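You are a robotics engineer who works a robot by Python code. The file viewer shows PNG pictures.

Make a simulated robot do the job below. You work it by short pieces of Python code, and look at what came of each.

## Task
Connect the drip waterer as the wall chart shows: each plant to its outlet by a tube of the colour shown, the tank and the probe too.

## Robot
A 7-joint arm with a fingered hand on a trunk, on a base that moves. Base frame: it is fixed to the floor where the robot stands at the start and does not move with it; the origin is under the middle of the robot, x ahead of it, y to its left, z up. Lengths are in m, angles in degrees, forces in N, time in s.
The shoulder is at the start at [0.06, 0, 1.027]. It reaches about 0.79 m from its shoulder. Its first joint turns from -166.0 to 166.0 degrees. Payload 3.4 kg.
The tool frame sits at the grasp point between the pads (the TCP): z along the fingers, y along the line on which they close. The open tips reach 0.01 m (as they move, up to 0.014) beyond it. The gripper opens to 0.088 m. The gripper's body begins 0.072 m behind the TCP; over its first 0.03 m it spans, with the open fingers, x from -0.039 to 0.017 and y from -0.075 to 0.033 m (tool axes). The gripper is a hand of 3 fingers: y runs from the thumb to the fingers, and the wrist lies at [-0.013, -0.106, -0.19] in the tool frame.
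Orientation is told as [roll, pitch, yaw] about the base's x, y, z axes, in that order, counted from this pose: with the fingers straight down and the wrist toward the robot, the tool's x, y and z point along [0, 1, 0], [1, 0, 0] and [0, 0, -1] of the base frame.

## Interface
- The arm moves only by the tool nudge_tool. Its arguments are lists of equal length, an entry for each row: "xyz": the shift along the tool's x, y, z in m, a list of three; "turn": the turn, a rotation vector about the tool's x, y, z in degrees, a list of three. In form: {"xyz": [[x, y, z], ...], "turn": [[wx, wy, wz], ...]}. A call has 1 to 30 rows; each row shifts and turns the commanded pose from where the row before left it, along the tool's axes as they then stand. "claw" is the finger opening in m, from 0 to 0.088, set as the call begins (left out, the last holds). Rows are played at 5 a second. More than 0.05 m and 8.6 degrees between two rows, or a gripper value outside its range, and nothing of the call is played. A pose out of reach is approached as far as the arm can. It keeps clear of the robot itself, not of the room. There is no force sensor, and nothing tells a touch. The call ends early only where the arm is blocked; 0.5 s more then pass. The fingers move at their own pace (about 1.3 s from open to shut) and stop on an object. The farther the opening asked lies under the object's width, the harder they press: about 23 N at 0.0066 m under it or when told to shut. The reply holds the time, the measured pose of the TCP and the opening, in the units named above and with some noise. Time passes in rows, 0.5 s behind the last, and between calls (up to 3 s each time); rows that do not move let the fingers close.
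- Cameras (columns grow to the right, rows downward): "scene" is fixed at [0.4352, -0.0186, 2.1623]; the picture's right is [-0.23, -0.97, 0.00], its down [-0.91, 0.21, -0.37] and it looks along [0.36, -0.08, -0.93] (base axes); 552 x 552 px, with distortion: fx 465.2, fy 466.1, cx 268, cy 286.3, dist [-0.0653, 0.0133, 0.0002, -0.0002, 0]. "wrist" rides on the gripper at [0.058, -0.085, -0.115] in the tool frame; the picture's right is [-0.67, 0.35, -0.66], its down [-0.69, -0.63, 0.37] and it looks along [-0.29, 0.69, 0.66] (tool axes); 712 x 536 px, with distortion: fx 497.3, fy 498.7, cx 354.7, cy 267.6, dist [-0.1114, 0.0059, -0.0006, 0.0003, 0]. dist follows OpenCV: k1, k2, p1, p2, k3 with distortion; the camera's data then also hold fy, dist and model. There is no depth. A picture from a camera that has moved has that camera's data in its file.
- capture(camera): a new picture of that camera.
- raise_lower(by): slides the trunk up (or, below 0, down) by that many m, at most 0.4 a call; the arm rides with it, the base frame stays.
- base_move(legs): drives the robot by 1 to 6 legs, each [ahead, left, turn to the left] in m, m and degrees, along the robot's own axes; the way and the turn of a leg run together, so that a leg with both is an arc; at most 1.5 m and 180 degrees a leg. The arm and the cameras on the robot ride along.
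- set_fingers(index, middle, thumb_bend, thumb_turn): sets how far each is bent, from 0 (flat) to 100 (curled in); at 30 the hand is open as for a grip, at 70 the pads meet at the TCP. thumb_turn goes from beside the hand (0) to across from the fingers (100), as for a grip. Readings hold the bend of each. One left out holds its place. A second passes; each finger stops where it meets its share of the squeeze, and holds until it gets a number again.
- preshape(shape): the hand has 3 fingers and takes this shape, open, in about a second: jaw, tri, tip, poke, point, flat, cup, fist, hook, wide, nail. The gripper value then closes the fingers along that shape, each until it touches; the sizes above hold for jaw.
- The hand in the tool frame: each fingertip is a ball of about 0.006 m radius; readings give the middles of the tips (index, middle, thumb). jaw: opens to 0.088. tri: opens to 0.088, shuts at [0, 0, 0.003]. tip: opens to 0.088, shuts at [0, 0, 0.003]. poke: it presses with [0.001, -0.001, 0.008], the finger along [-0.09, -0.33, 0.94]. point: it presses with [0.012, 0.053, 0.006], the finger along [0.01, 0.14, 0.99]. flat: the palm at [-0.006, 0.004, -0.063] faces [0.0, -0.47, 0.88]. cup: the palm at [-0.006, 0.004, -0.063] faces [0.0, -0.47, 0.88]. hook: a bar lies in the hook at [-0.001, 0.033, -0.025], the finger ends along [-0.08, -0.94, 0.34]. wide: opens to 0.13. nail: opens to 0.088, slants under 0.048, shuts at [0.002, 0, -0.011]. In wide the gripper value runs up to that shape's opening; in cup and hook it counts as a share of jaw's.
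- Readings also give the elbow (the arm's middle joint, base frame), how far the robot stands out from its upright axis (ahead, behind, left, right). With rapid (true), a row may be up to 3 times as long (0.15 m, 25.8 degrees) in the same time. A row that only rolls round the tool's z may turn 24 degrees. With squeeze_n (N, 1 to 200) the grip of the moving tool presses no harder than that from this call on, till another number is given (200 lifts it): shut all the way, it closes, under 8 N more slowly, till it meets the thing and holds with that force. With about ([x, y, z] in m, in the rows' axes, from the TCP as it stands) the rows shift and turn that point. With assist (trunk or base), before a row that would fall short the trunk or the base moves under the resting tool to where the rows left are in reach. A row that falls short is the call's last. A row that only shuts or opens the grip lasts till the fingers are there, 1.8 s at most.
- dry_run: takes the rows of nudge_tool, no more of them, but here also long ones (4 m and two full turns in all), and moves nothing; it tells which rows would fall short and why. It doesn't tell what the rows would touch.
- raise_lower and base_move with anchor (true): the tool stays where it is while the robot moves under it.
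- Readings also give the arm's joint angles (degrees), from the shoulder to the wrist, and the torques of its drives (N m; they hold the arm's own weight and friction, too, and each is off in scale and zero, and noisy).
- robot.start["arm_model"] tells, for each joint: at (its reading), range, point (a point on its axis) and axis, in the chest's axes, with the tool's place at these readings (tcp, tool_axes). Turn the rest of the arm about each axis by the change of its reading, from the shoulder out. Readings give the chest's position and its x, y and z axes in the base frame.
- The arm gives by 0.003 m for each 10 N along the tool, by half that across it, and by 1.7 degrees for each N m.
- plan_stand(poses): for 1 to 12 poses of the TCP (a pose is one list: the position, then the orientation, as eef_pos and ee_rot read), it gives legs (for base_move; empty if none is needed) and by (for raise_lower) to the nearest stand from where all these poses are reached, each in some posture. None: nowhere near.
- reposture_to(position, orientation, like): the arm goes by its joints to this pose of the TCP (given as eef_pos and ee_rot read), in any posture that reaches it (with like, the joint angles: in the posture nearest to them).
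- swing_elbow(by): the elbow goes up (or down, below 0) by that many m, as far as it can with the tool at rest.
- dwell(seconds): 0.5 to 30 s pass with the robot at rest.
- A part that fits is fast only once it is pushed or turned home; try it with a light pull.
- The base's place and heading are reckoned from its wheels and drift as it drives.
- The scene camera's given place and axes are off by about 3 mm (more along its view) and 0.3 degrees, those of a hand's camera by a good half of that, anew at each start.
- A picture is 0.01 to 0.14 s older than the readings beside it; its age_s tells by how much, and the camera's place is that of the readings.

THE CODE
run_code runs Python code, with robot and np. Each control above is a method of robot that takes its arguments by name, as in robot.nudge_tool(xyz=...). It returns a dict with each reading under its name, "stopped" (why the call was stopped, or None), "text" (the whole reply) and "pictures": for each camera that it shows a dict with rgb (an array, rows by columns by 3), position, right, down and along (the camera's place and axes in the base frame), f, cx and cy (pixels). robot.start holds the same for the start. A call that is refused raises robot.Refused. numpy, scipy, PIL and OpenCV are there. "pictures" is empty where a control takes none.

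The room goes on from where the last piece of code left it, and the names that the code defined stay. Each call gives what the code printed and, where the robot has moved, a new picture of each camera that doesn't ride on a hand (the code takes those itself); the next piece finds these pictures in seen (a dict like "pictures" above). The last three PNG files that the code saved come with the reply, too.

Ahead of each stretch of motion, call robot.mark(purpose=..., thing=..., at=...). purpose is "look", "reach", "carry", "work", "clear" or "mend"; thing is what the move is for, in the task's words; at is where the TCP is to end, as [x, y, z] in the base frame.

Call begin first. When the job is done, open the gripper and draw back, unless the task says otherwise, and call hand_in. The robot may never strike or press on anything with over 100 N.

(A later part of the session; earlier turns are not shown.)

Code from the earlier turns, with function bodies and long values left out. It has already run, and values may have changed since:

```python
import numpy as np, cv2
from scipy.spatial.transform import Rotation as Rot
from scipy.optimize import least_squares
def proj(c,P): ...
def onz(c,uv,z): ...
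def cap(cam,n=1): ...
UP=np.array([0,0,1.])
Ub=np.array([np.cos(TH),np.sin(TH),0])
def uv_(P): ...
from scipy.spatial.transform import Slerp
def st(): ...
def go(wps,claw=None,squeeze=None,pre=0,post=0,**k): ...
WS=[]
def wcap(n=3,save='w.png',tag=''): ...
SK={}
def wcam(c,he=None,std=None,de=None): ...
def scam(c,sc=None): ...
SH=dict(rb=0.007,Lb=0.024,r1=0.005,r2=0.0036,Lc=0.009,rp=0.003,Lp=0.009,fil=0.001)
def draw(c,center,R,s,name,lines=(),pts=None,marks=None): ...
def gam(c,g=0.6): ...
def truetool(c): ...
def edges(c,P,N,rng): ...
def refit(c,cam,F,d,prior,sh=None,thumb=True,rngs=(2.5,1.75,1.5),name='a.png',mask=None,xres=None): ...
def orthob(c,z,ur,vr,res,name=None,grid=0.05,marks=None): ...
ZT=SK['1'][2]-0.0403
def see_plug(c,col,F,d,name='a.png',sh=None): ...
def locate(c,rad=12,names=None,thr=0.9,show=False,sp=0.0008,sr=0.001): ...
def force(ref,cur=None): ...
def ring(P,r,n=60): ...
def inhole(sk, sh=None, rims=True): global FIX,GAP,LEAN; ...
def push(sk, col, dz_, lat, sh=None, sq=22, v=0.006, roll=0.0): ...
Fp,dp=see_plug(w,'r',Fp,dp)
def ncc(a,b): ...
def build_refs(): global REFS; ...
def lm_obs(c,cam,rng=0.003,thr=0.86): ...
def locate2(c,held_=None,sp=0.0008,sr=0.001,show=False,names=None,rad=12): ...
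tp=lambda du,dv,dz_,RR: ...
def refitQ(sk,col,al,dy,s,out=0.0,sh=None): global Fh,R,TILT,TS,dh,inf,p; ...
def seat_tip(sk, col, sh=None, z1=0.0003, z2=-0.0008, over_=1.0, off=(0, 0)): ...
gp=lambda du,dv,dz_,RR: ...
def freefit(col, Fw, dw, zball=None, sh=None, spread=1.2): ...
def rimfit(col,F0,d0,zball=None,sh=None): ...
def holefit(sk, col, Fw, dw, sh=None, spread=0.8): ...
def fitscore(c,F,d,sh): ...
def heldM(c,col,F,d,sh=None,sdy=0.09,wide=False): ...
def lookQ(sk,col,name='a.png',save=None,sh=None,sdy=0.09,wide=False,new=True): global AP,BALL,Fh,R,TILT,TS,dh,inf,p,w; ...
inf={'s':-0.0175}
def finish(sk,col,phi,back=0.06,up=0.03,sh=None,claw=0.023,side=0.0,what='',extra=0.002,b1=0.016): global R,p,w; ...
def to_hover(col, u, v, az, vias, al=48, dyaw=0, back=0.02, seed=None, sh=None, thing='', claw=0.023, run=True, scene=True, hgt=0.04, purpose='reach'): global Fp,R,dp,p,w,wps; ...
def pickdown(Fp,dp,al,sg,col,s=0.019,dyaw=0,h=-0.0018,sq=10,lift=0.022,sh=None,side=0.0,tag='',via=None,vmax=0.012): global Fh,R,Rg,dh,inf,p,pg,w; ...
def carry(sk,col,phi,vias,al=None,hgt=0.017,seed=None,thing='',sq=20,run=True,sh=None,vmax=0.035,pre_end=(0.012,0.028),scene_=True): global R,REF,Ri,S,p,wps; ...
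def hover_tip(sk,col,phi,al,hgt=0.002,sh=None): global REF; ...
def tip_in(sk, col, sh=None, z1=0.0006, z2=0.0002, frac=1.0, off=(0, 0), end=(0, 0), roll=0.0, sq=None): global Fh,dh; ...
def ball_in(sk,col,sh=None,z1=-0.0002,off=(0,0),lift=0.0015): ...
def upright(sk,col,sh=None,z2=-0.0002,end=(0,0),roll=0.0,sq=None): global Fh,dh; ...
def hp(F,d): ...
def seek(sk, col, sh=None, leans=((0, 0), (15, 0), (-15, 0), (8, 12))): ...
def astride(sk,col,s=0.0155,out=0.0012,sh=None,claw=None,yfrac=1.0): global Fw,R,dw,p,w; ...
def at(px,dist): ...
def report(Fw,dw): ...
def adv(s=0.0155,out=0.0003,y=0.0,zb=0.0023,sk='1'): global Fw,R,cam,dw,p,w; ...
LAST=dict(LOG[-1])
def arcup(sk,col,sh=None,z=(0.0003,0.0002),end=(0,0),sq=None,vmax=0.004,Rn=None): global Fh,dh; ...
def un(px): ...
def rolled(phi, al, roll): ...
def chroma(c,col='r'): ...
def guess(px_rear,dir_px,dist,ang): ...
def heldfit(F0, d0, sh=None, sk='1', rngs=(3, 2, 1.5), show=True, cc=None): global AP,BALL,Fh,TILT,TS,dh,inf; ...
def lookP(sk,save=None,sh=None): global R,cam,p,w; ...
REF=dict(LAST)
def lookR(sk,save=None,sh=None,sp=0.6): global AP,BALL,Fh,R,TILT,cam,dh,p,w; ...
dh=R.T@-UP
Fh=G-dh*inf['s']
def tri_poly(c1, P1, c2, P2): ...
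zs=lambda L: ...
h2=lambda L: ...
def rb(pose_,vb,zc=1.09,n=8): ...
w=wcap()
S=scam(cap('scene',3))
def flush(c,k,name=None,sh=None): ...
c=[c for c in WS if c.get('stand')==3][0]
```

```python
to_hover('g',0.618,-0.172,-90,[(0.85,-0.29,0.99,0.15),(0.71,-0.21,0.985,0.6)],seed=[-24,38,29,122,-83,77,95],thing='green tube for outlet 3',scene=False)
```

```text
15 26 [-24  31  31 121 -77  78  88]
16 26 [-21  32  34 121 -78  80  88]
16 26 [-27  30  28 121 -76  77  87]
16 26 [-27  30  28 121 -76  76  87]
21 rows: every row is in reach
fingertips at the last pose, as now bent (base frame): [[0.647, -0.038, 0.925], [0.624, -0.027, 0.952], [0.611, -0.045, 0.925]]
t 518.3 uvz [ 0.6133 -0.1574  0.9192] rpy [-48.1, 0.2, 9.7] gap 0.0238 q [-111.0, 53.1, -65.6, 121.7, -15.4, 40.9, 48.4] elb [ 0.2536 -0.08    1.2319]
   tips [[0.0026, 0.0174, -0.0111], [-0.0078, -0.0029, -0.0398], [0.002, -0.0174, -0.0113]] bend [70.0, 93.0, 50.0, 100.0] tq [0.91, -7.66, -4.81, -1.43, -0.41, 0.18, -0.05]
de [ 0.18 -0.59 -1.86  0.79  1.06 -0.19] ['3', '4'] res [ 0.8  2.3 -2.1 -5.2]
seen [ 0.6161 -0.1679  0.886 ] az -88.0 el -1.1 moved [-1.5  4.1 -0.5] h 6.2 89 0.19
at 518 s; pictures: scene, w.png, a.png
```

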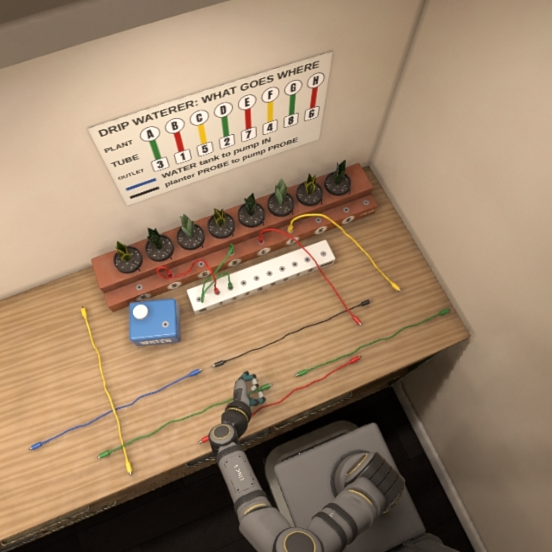

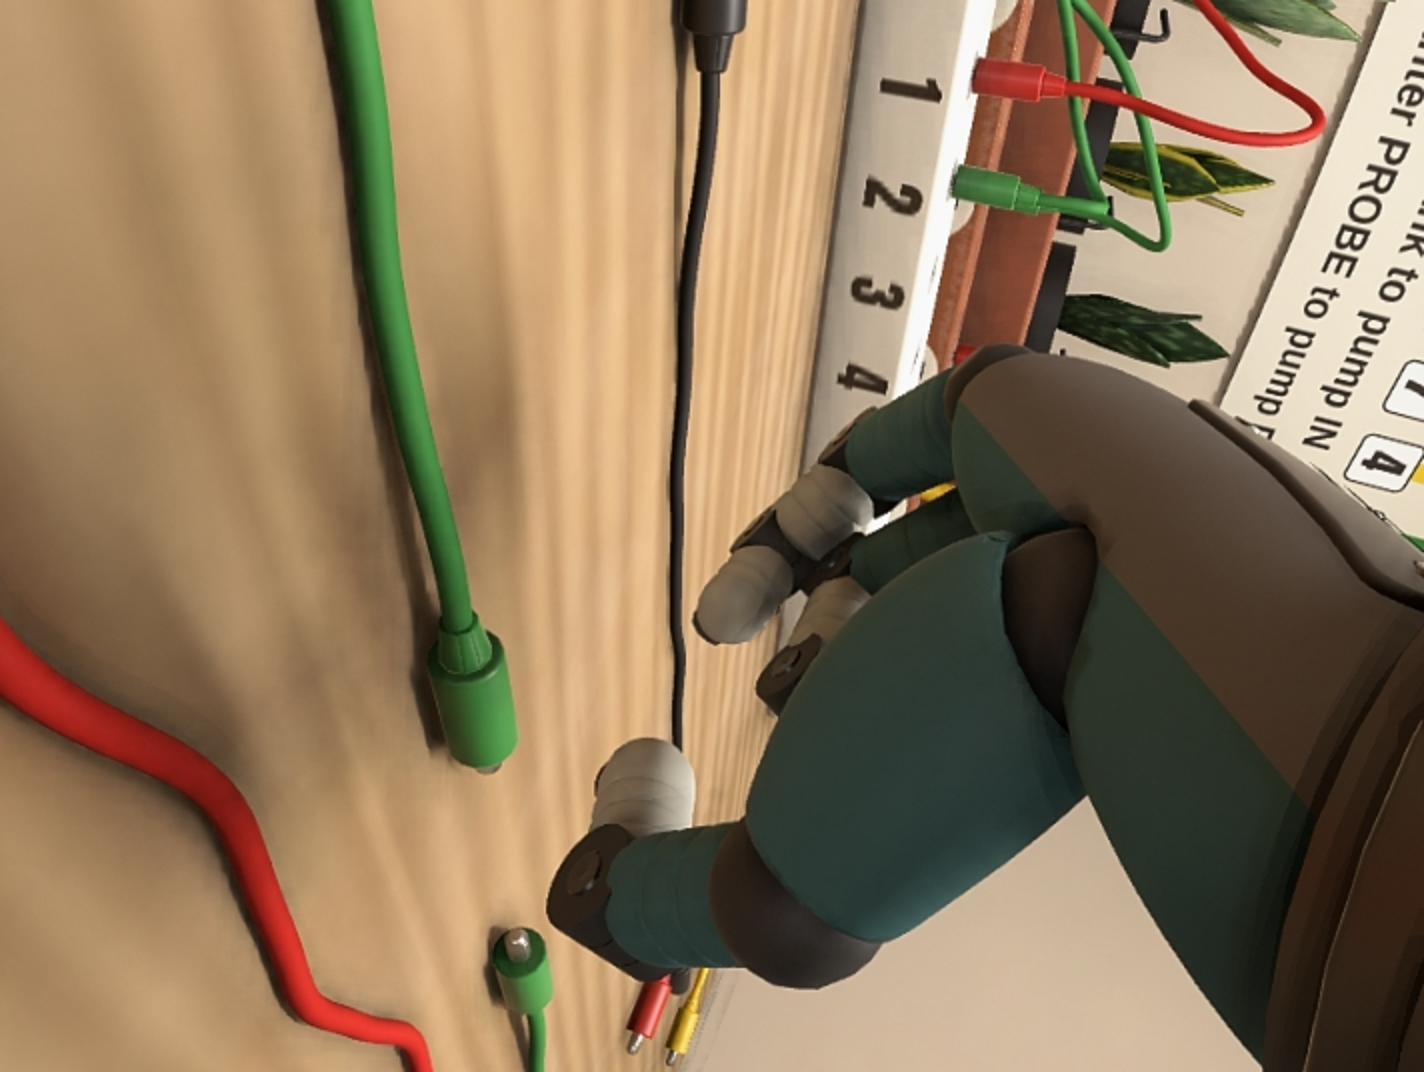

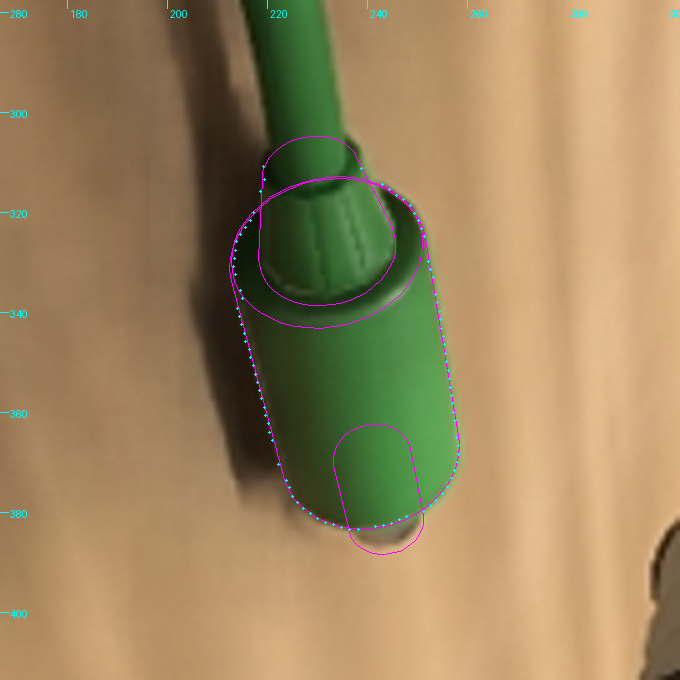

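```python
_locate0=locate
def locate(c,*a,**k):
    if c['position'][2]<1.0: c['obs']={};c['de']=np.zeros(6);return truetool(c)
    return _locate0(c,*a,**k)
p,R=locate(w);Fp,dp=see_plug(w,'g',Fp,dp,name=None);cam=wcam(w,de=w['de'])
for px in h2([(20,670),(120,745),(215,790),(265,900),(310,1005),(405,1035)]):
    P=onz(cam,px,ZT+0.0028);e=P-Fp;print((e@dp*1e3).round(1),(e@np.cross(UP,dp)*1e3).round(1))
```

```text
seen [ 0.6177 -0.1698  0.8868] az -89.7 el -0.1 moved [ 1.3 -2.   1.1] h 7.0 88 0.23
-83.7 -58.4
-66.5 -54.1
-48.2 -47.2
-22.4 -49.0
9.1 -52.0
55.4 -39.2
at 518 s; pictures: none, as the robot has not moved
```

```python
pickdown(Fp,dp,48,-1,'g',s=0.0185,h=-0.002,side=0.002,via=[(0.002,0.010)],tag='G1R')
```

```text
down force [  2.4   0.3 -17. ] closed [ -4.2   0.3 -17.6] gap 0.0201
t 523.1 uvz [ 0.6147 -0.174   0.8976] rpy [-47.8, 0.1, 10.0] gap 0.0103 q [-109.2, 56.0, -63.6, 124.3, -14.9, 35.5, 50.4] elb [ 0.2568 -0.0736  1.2197]
   tips [[0.0025, 0.01, -0.0116], [-0.0078, -0.0015, -0.0474], [0.0014, -0.0108, -0.0118]] bend [73.0, 99.0, 50.0, 100.0] tq [1.48, -6.77, -4.46, -1.62, -0.28, 0.37, -0.03]
held al 44.5 dy 0.010 s -18.5 out 1.5 n 54 med 0.15 scores [45, 45, 44, 33, 21, 9] x idx 2.5 thumb 1.4
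at 523 s; pictures: scene, w.png, a.png
```

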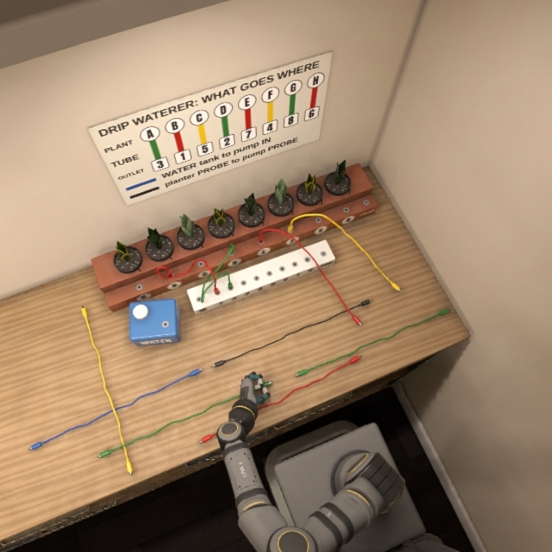

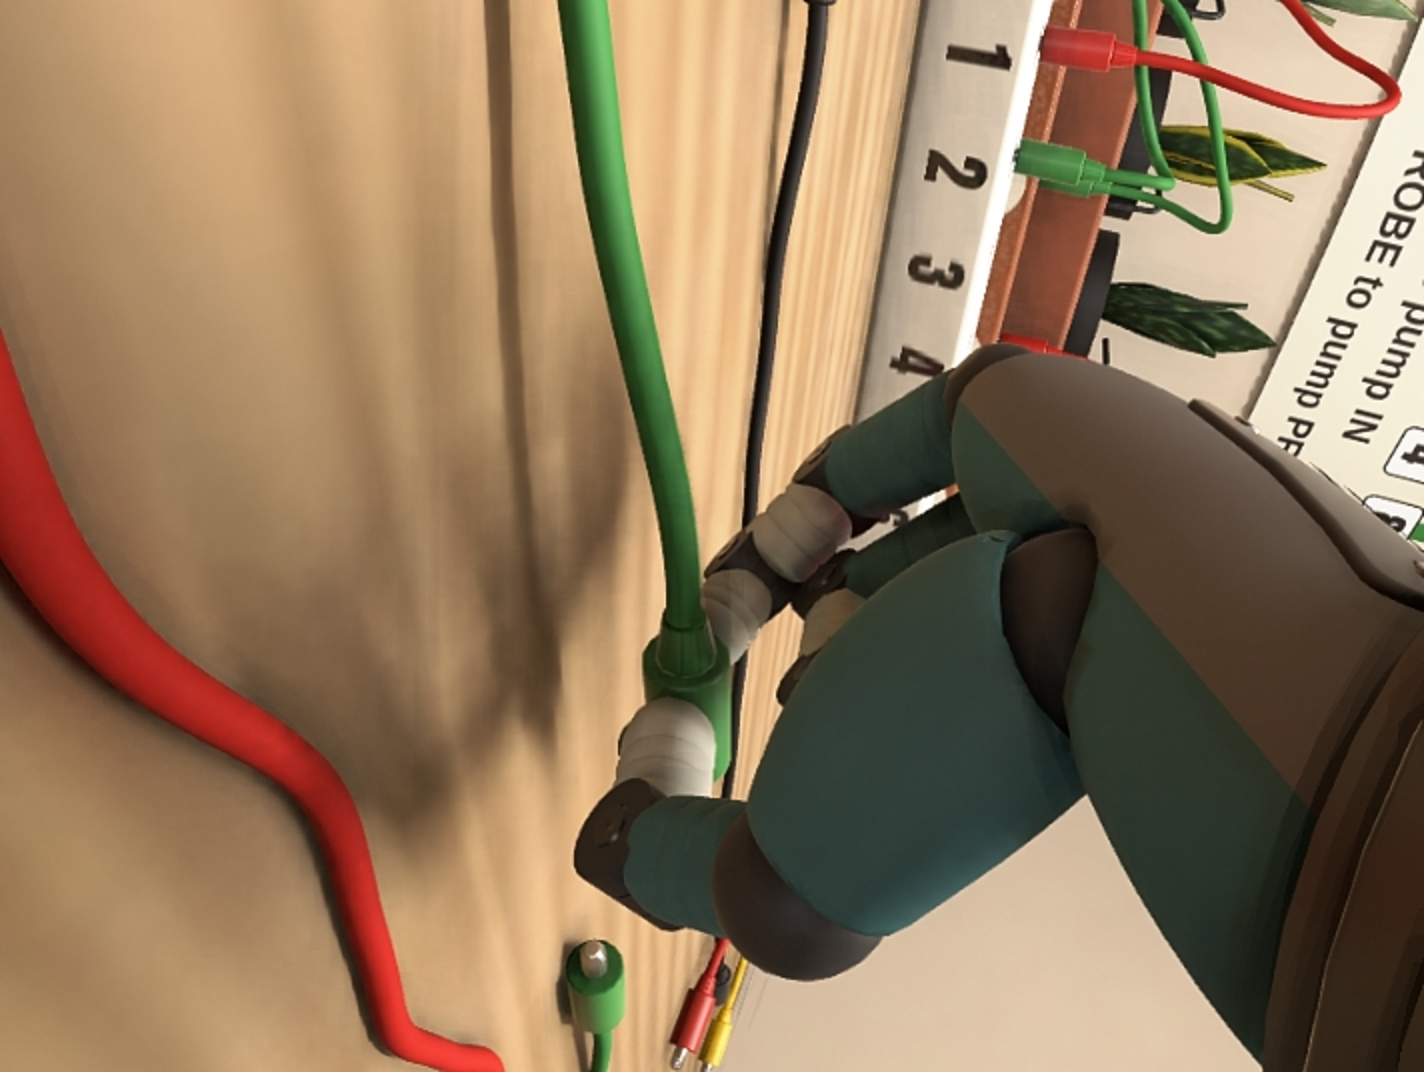

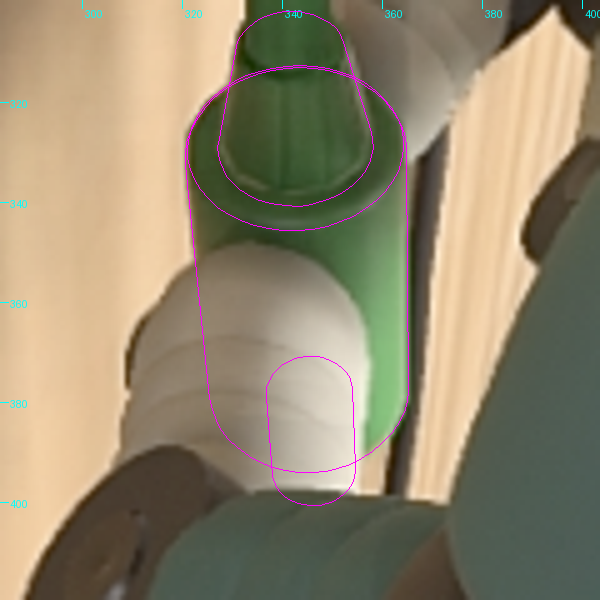

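```python
carry('3','g',33,[(0.63,-0.25,0.925,0.12),(0.69,-0.31,0.965,0.5),(0.80,-0.29,0.985,0.88)],al=40,seed=[-55,63,-56,92,53,1,68],thing='green tube to outlet 3',sq=16,run=False)
```

```text
55 51 [-36  46 -32  96  38 -12  57]
55 51 [-36  46 -32  96  38 -12  57]
62 51 [-33  44 -28  96  43 -13  50]
67 51 [-43  49 -41  96  18  -9  83]
20 rows: every row is in reach
fingertips at the last pose, as now bent (base frame): [[0.936, -0.075, 0.955], [0.902, -0.089, 0.97], [0.92, -0.06, 0.955]]
0 [ 0.621 -0.186  0.903] [-109   54  -66  126  -15   33   50] 0.0 cam [ 0.536 -0.062  0.941]
3 [ 0.635 -0.263  0.932] [-105   39  -81  138  -19   19   44] 0.0 cam [ 0.563 -0.145  0.999]
6 [ 0.668 -0.303  0.956] [-97  20 -92 137 -18  13  40] 0.1 cam [ 0.606 -0.204  1.056]
9 [ 0.711 -0.309  0.971] [-75   9 -77 132 -11   8  41] 0.0 cam [ 0.649 -0.234  1.092]
12 [ 0.766 -0.299  0.983] [-36  11 -39 127   4  -2  46] 0.1 cam [ 0.695 -0.243  1.108]
15 [ 0.842 -0.268  0.984] [-31  25 -30 115  15 -10  58] 0.0 cam [ 0.76  -0.223  1.106]
18 [ 0.911 -0.221  0.959] [-39  45 -36  97  32 -10  64] 0.1 cam [ 0.822 -0.177  1.078]
19 [ 0.914 -0.219  0.946] [-38  47 -35  96  32 -11  64] 0.0 cam [ 0.825 -0.175  1.065]
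at 523 s; pictures: scene
```

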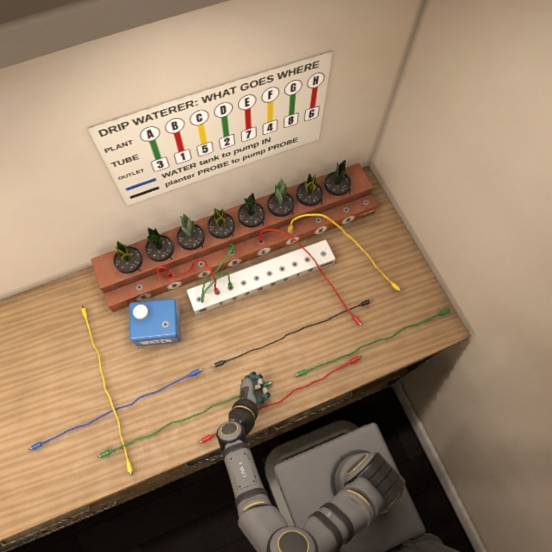

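```python
carry('3','g',33,[(0.63,-0.25,0.925,0.12),(0.69,-0.31,0.965,0.5),(0.80,-0.29,0.985,0.88)],al=40,seed=[-55,63,-56,92,53,1,68],thing='green tube to outlet 3',sq=16,scene_=False)
```

```text
55 51 [-36  46 -32  96  38 -12  57]
55 51 [-36  46 -32  96  38 -12  57]
62 51 [-33  44 -28  96  43 -13  50]
67 51 [-43  49 -41  96  18  -9  83]
20 rows: every row is in reach
fingertips at the last pose, as now bent (base frame): [[0.936, -0.075, 0.955], [0.902, -0.089, 0.97], [0.92, -0.06, 0.955]]
t 527.7 uvz [ 0.9103 -0.2183  0.9446] rpy [50.2, -0.1, -47.0] gap 0.0087 q [-38.0, 45.8, -34.0, 97.2, 31.1, -11.9, 64.9] elb [ 0.4775 -0.1854  1.2482]
   tips [[0.0025, 0.01, -0.0116], [-0.0073, -0.0016, -0.051], [0.001, -0.0114, -0.0117]] bend [74.0, 100.0, 50.0, 100.0] tq [1.84, -10.76, -2.9, -4.12, -0.05, -0.74, 0.04]
held al 11.4 dy 0.105 s -17.9 out 1.4 n 49 med 0.16 scores [58, 56, 55, 55, 54, 54, 51, 30, -4] x idx 2.5 thumb 1.0
   sd [0.2 0.2 0.2] tip-sock [-10.1  -9.8  10.2] ball [-9.2 -8.8 12.7] tilt [-19.6 -20.5] axis at pinch [-1.1 -0.4 33.7] t 527.7
at 528 s; pictures: scene, w.png, a.png
```

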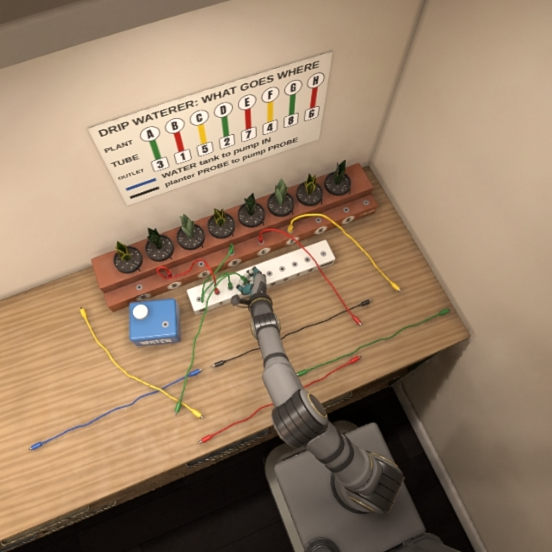

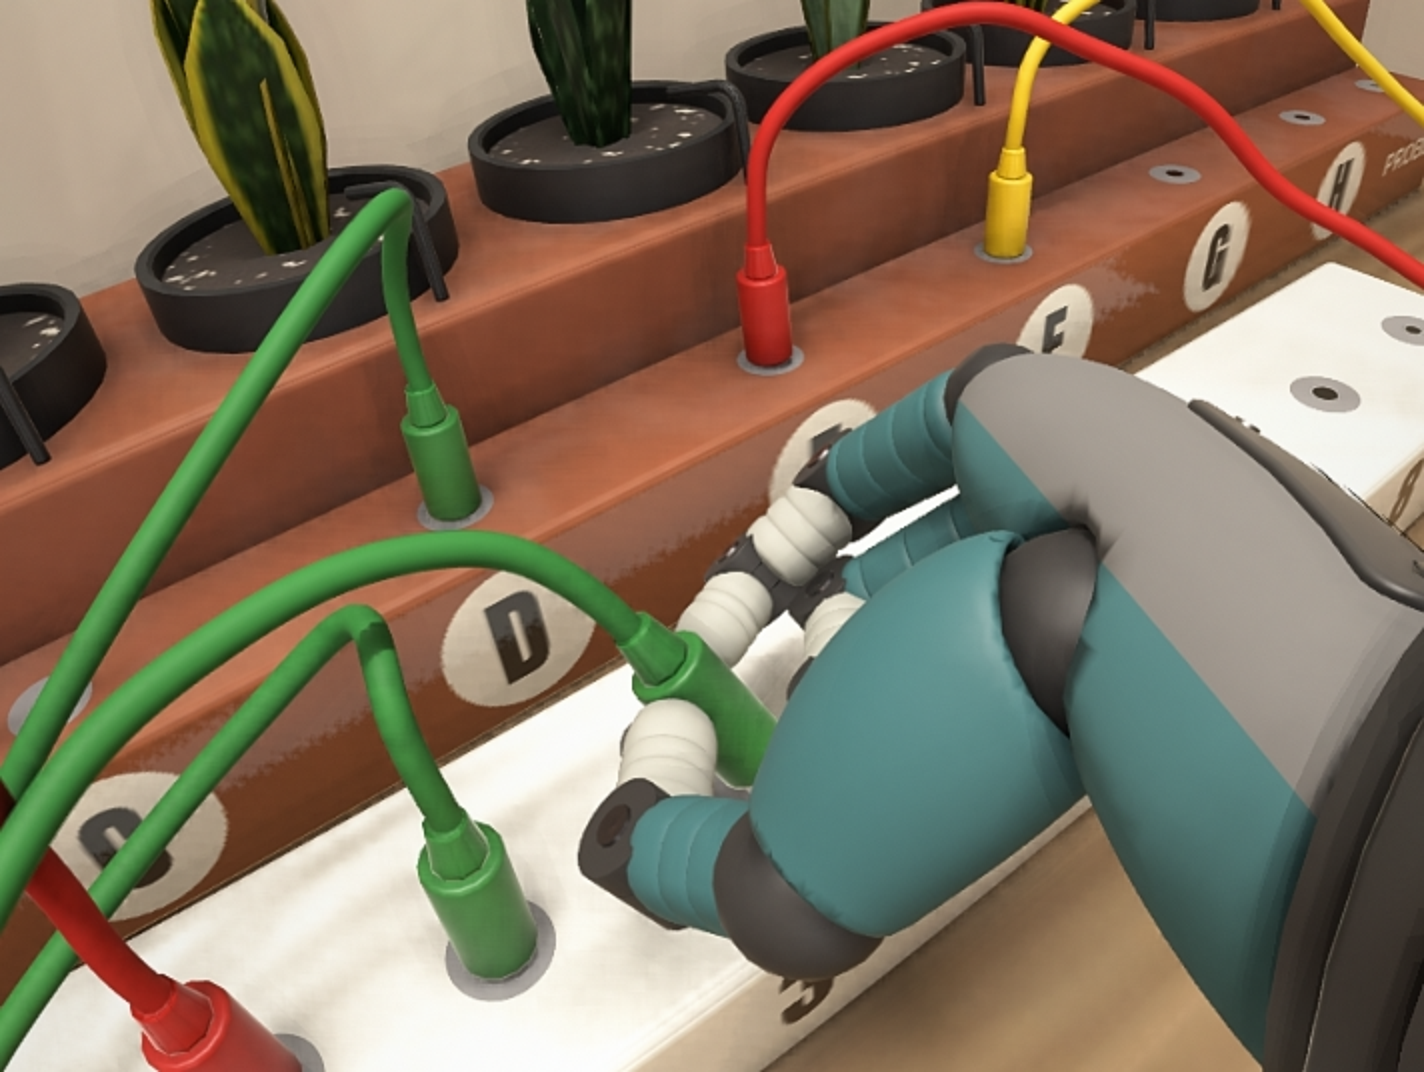

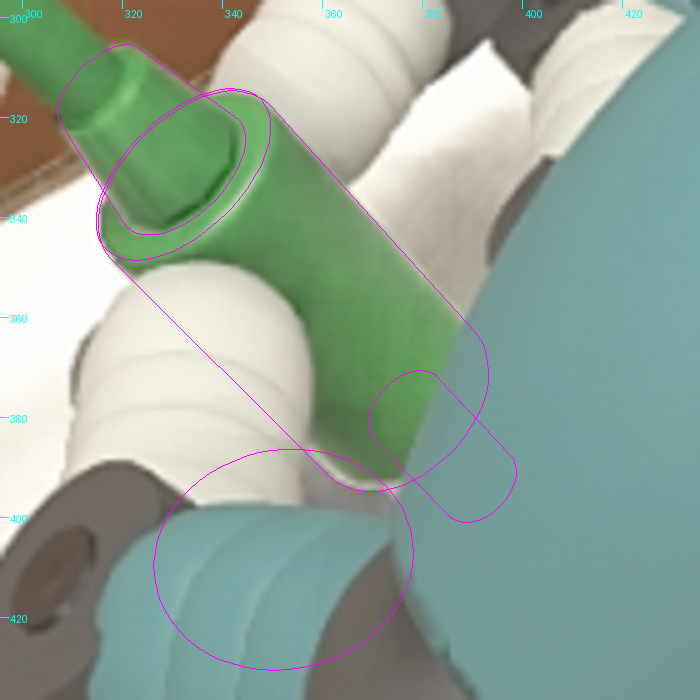

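```python
hover_tip('3','g',33,26,hgt=0.0025)
```

```text
t 529.8 uvz [ 0.9161 -0.2123  0.9428] rpy [64.1, 0.0, -47.5] gap 0.0092 q [-29.7, 47.6, -22.7, 99.5, 24.3, -31.1, 75.7] elb [ 0.4939 -0.2012  1.2381]
   tips [[0.0025, 0.01, -0.0116], [-0.0073, -0.0016, -0.051], [0.0024, -0.0109, -0.0119]] bend [74.0, 100.0, 50.0, 100.0] tq [1.76, -11.19, -2.25, -3.68, -0.04, -0.8, 0.03]
held al 10.1 dy 0.098 s -18.7 out 1.6 n 41 med 0.09 scores [40, 40, 39, 38, 37, 37] x idx 2.5 thumb 2.4
   sd [0.2 0.2 0.2] tip-sock [-0.8 -0.8  2.4] ball [-0.3 -0.2  5.1] tilt [-10.1 -13.3] axis at pinch [ 4.   5.5 28.9] t 529.8
at 530 s; pictures: scene, a.png
```

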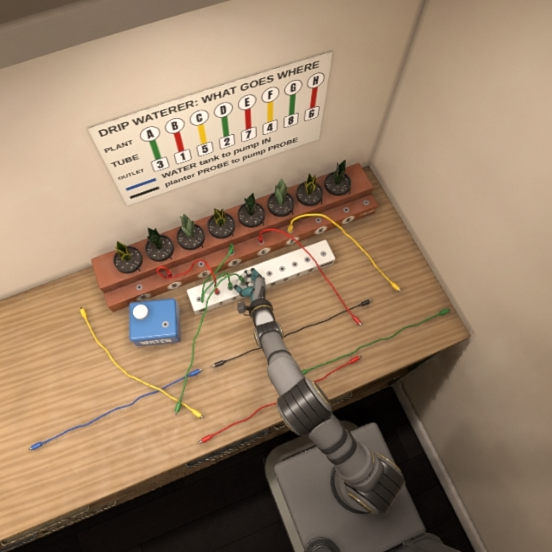

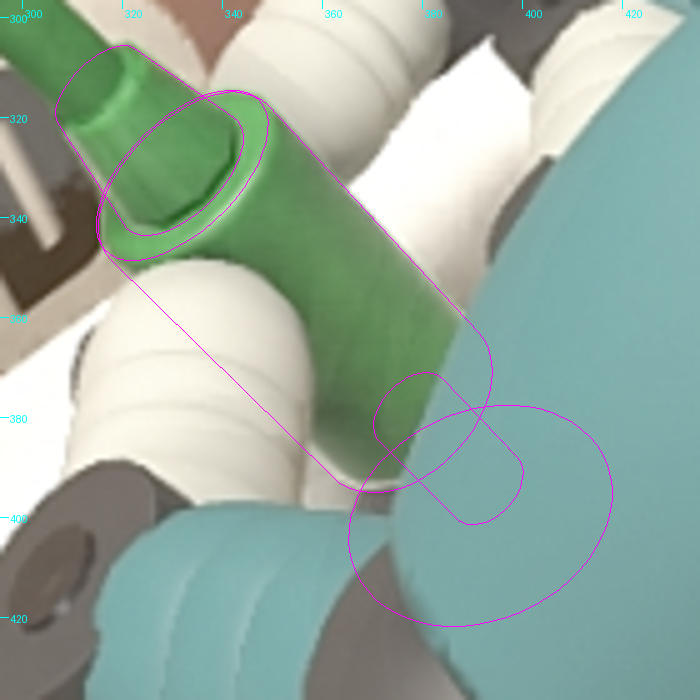

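```python
def dip(sk,col,sh=None,z=(-0.0008,-0.0013),over=0.0006,Rn=None,vmax=0.004):
    # tip into the hole, then upright on an arc about the tip
    global dh,Fh
    sh=sh or SH;G=Fh+dh*inf['s'];lev=sh['Lp']-sh['rp']-inf['s'];a=-(R@dh);Rn=R if Rn is None else Rn;sl=Slerp([0,1],Rot.from_matrix([R,Rn]));H=SK[sk]
    hz=a-UP*a[2];hz/=max(np.linalg.norm(hz),1e-6)
    wps=[(H+UP*(sh['rp']+0.0002)+a*lev-R@G,R),(H+UP*z[0]+a*lev-R@G,R)]
    for t in (0.33,0.66,1.0):
        b=a*(1-t)+UP*t;b/=np.linalg.norm(b);Rt=sl(t).as_matrix();wps.append((H+UP*z[1]+b*lev-hz*over*t-Rt@G,Rt))
    go(wps,start=(p,R),vmax=vmax);print('force',force(REF))
    dh=Rn.T@-UP;Fh=G-dh*inf['s'];lookQ(sk,col,sh=sh,wide=True);inhole(sk,sh)
robot.mark(purpose='work',thing='green tube plug into outlet 3',at=list(map(float,p-UP*0.011)))
dip('3','g')
```

```text
force [-2.7 -2.4  1.2]
held al 27.6 dy 0.060 s -18.8 out 0.4 n 59 med 0.25 scores [48, 48, 47, 46, 46, 44, 29, 25, 24] x idx 6.8 thumb 3.1
   sd [0.2 0.2 0.2] tip-sock [ 0.6  0.  -2.1] ball [0.5 0.1 0.7] tilt [ 3.2 -2. ] axis at pinch [-0.9  1.  25.7] t 531.6
   in hole: gap 7.4 lean [-3.2  2.1] fix [ 1.6 -1.1] {'n': 50, 'med': 0.22, 'dl': np.float64(-0.11)}
at 532 s; pictures: scene, a.png
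```

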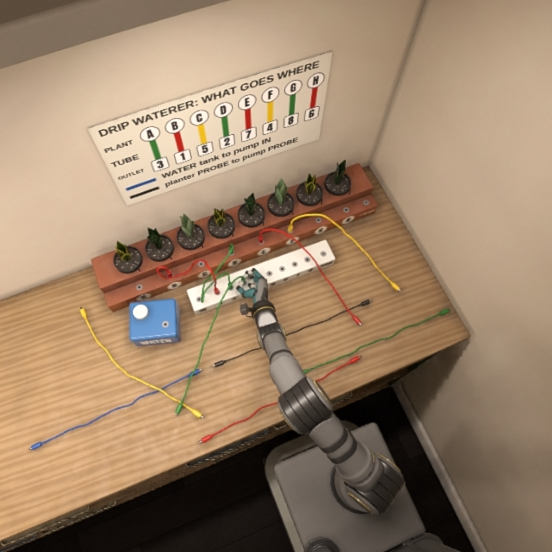

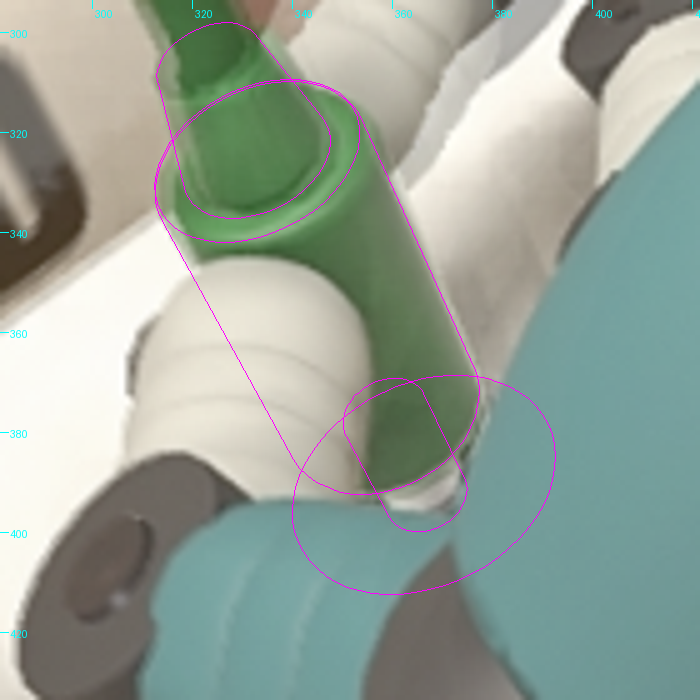

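```python
st();w=wcap(n=3,tag='3 again');p,R=locate2(w);cam=wcam(w,de=w['de'])
draw(gam(w,0.7),np.array([350,345]),70,7,'a.png',[proj(cam,ring(SK['3'],0.009)),proj(cam,ring(SK['3'],0.0033))])
```

```text
t 531.6 uvz [ 0.9111 -0.2175  0.9363] rpy [64.0, 0.0, -47.4] gap 0.0083 q [-28.7, 47.6, -22.0, 100.7, 22.8, -32.5, 76.7] elb [ 0.496  -0.2041  1.2382]
   tips [[0.0068, 0.0085, -0.0112], [-0.0073, -0.0016, -0.051], [0.0031, -0.0113, -0.0119]] bend [74.0, 100.0, 50.0, 100.0] tq [2.58, -11.84, -3.49, -3.13, 0.35, -0.78, -0.02]
at 533 s; pictures: w.png, a.png
```

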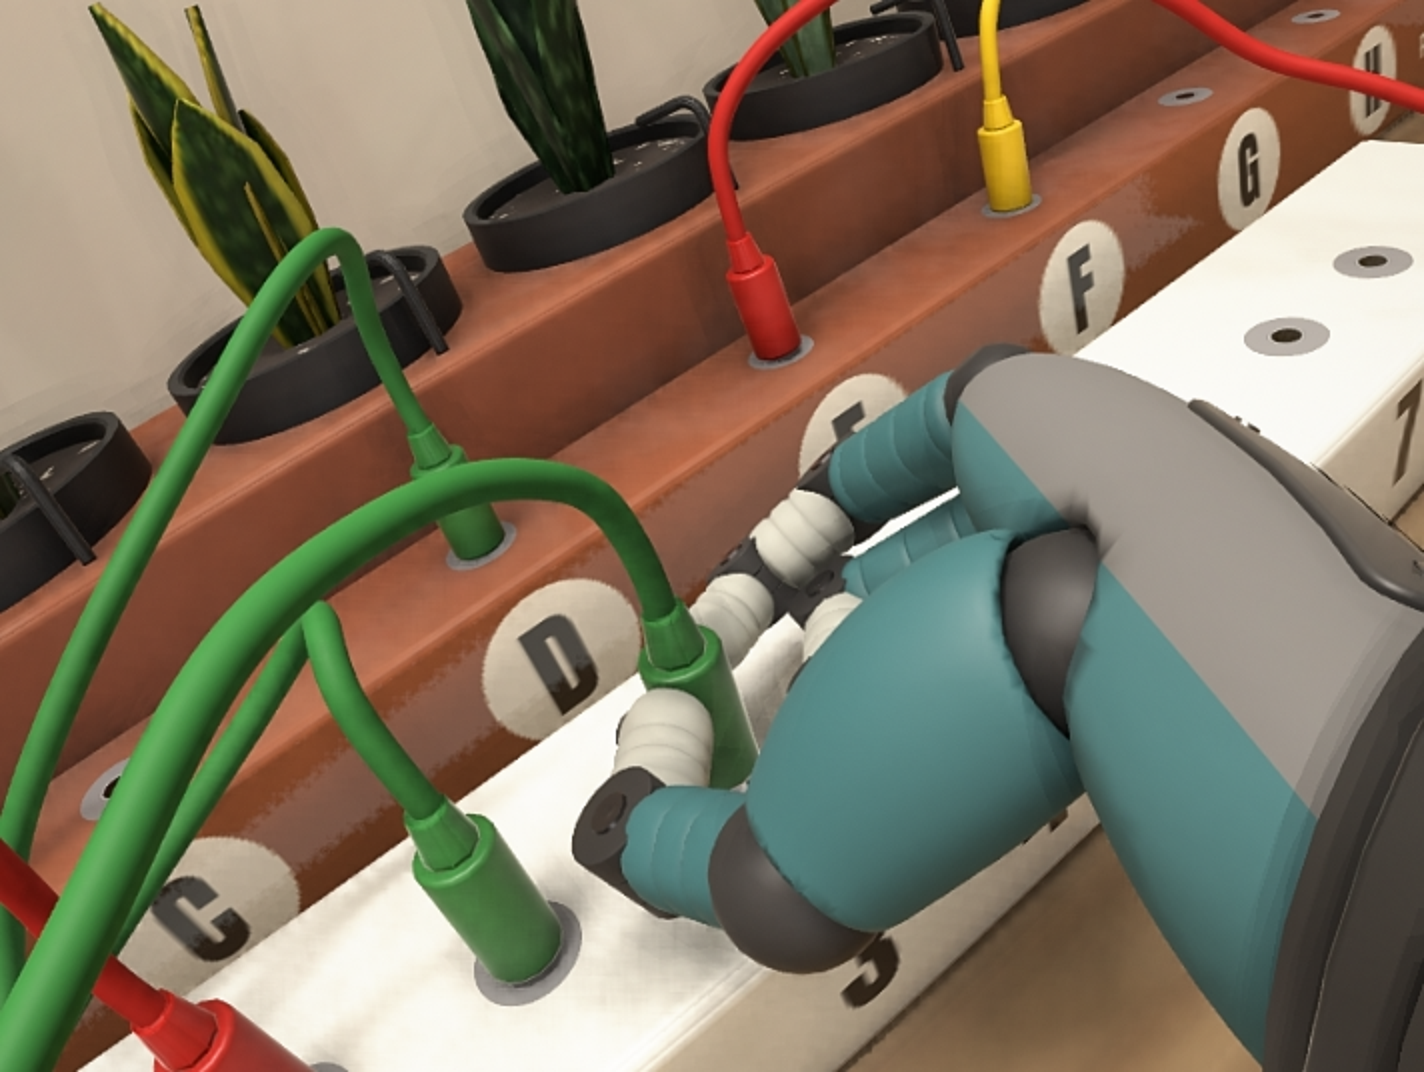

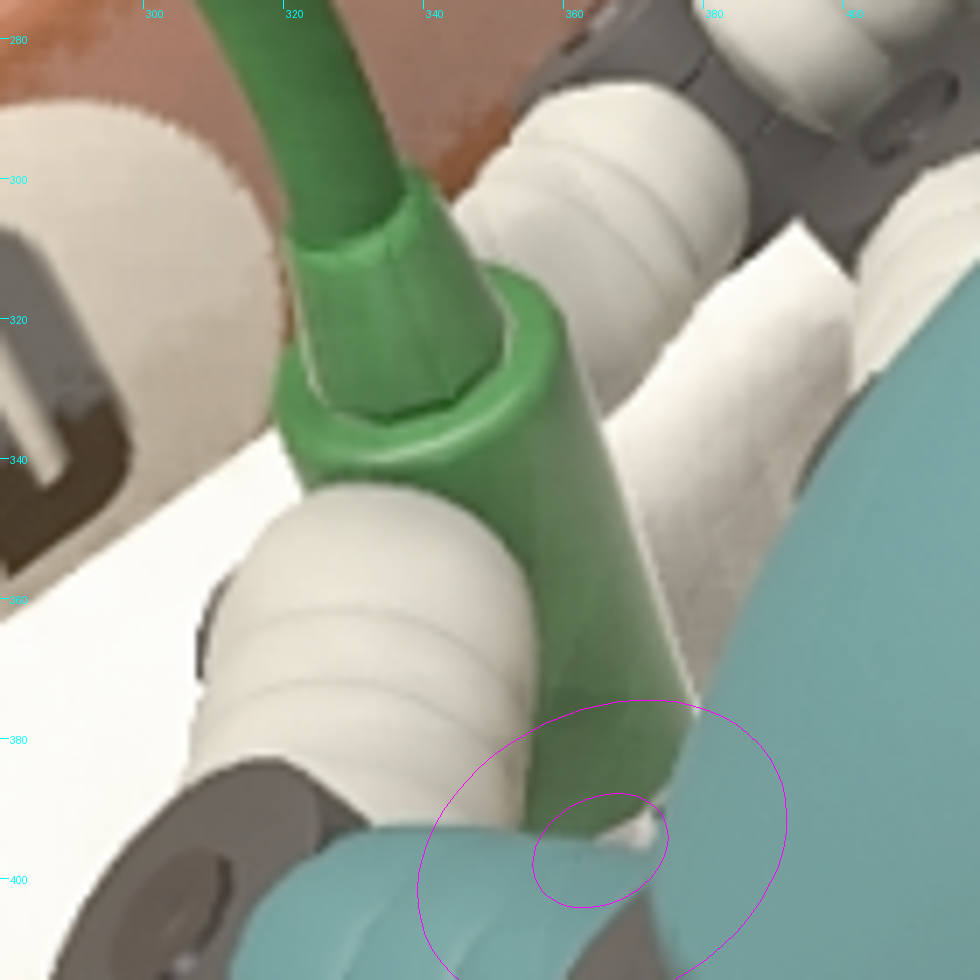

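```python
LAST['fingertips'][0]=[0.003,0.0095,-0.0112];w['tips']=np.array(LAST['fingertips']);lookQ('3','g',new=False,wide=True);inhole('3')
```

```text
held al 28.4 dy -0.057 s -17.7 out 0.1 n 43 med 0.16 scores [38, 35, 35, 33, 32, 28, 27, 27, 24] x idx 3.0 thumb 3.1
   sd [0.2 0.2 0.2] tip-sock [-0.7  0.7 -1.7] ball [-0.7  0.5  1.1] tilt [0.3 4.1] axis at pinch [-0.8 -1.2 24.9] t 531.6
   in hole: gap 7.0 lean [-0.8 -3.6] fix [0.4 1.7] {'n': 41, 'med': 0.24, 'dl': np.float64(-0.16)}
at 533 s; pictures: a.png
```

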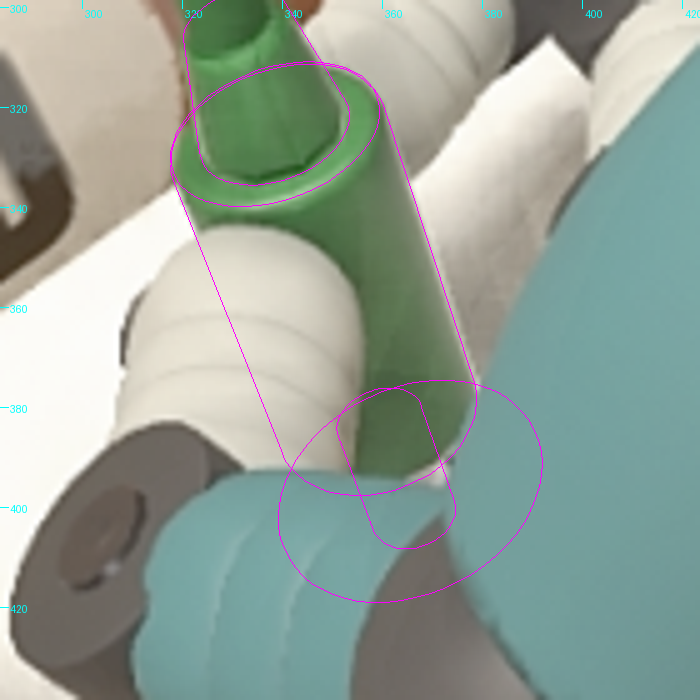

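```python
push('3','g',0.0075,FIX*0.8+Ub*0.0003,sq=20);st()
```

```text
force [ -2.8   0.5 -10. ]
held al 28.0 dy -0.060 s -16.5 out 0.1 n 47 med 0.17 scores [46, 43, 42, 41, 20, 13] x idx 1.4 thumb 4.3
   sd [0.1 0.2 0.2] tip-sock [ 0.4  0.6 -5.1] ball [ 0.4  0.4 -2.3] tilt [0.1 3.9] axis at pinch [ 0.3 -1.1 20.3] t 533.5
   in hole: gap 4.0 lean [ 0.  -3.7] fix [-0.   1.5] {'n': 45, 'med': 0.2, 'dl': np.float64(-0.09)}
t 533.5 uvz [ 0.9132 -0.2189  0.9327] rpy [64.3, -0.3, -47.5] gap 0.0089 q [-28.5, 48.6, -21.9, 100.1, 22.9, -33.1, 76.8] elb [ 0.4967 -0.2057  1.2358]
   tips [[0.0014, 0.0096, -0.0107], [-0.0073, -0.0016, -0.051], [0.0043, -0.0094, -0.0116]] bend [74.0, 100.0, 50.0, 100.0] tq [0.95, -5.54, -0.19, 0.73, -0.34, 1.52, -0.27]
at 533 s; pictures: scene, a.png
```

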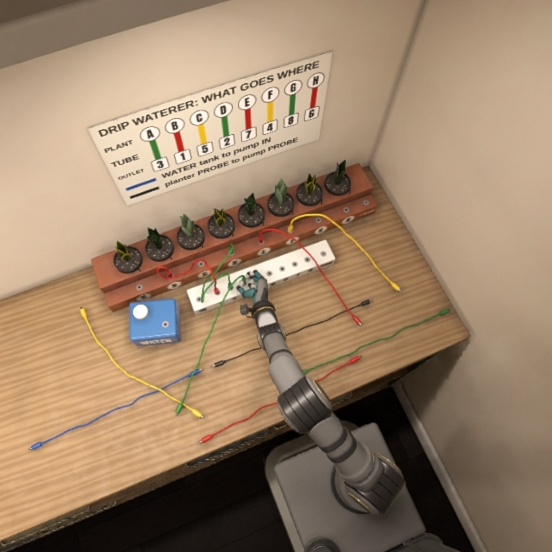

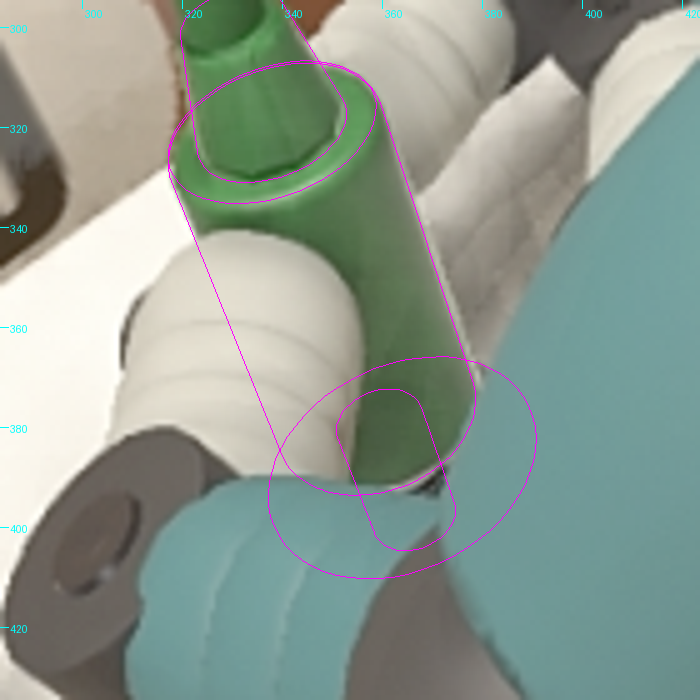

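```python
push('3','g',0.004,FIX*1.2,roll=0.5);st()
```

```text
force [-3.3  0.7 -8.5]
held al 25.7 dy -0.015 s -17.5 out 1.0 n 49 med 0.23 scores [50, 47, 47, 47, 46, 41] x idx 4.4 thumb 3.4
   sd [0.1 0.1 0.2] tip-sock [ 0.   0.5 -8.7] ball [ 0.   0.5 -5.9] tilt [ 0.2 -0.6] axis at pinch [-0.1  0.8 17.8] t 534.3
   in hole: gap 0.1 lean [0.1 0.7] fix [-0.  -0.2] {'n': 47, 'med': 0.24, 'dl': np.float64(-0.09)}
t 534.3 uvz [ 0.9132 -0.217   0.9288] rpy [64.2, -1.5, -47.5] gap 0.0093 q [-29.4, 49.7, -22.4, 99.9, 24.3, -34.4, 75.7] elb [ 0.4992 -0.1994  1.2295]
   tips [[0.0044, 0.01, -0.012], [-0.0073, -0.0016, -0.051], [0.0034, -0.0097, -0.0132]] bend [74.0, 100.0, 50.0, 100.0] tq [0.24, -6.15, -0.32, 0.18, -0.23, 1.25, -0.26]
at 534 s; pictures: scene, a.png
```

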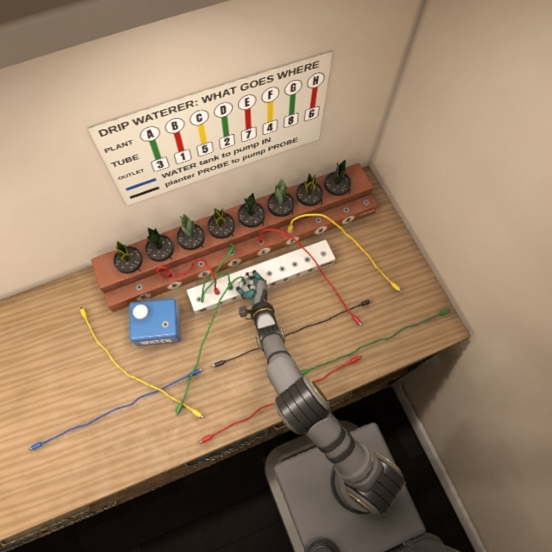

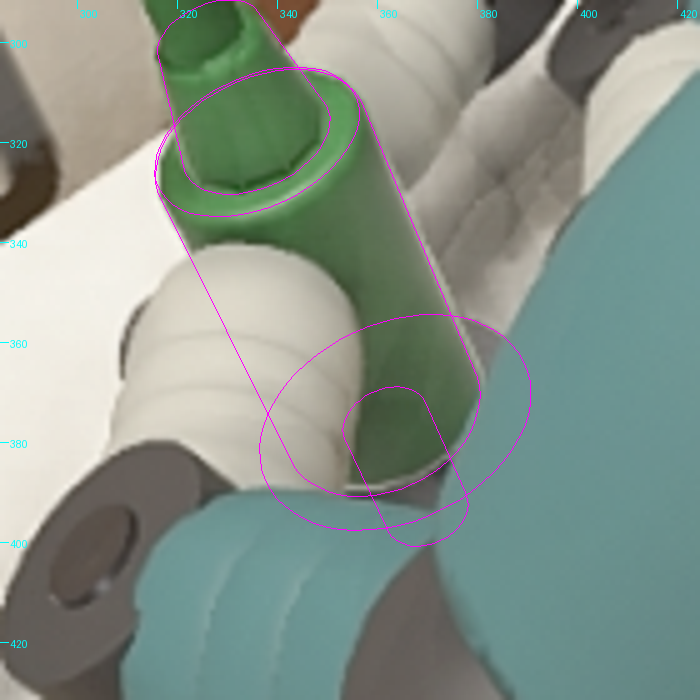

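```python
finish('3','g',33,back=0.065,up=0.025,what='green tube in outlet 3',extra=0.0018,claw=0.021);flush(w,'3','a.png');flush(w,'2')
S=scam(cap('scene',3));orthob(S,0.886,(0.5,1.05),(-0.76,0.32),0.0009,'o.png')
```

```text
pull [-1.7  1.2 -1.2]
held al 23.7 dy 0.027 s -16.6 out -0.1 n 44 med 0.10 scores [48, 47, 44, 43, 42, 7] x idx 2.9 thumb 0.2
   sd [0.1 0.2 0.2] tip-sock [-1.1 -0.3 -8.2] ball [-1.  -0.1 -5.4] tilt [-0.3 -3.7] axis at pinch [-0.9  1.3 17.3] t 535.6
   in hole: gap -0.0 lean [0.5 3.4] fix [-0.2 -1.2] {'n': 45, 'med': 0.08, 'dl': np.float64(-0.03)}
t 538.3 uvz [ 0.8577 -0.2505  0.9585] rpy [64.0, -1.4, -47.5] gap 0.0206 q [-27.7, 36.2, -22.6, 117.5, 16.0, -39.6, 78.0] elb [ 0.4645 -0.225   1.2778]
   tips [[0.0019, 0.0169, -0.0099], [-0.0074, -0.0043, -0.0392], [0.0009, -0.017, -0.011]] bend [71.0, 93.0, 50.0, 100.0] tq [1.63, -10.17, -2.06, -3.09, -0.01, -0.63, 0.0]
standing: gap 1.1 tilt [ 4.8 -3.3] rear [-2.1  2.  25.3] 85 0.22 [0.52 0.1  0.38 0.68 1.05]
3 ring off [-0. -0.] r 8.9 40 | gap 0.1 tilt [ 0.  -0.5] 20 0.2
2 ring off [-0. -0.] r 8.9 40 | gap -0.2 tilt [-0.5  0.9] 69 0.24
at 538 s; pictures: scene, w.png, a.png, o.png
```

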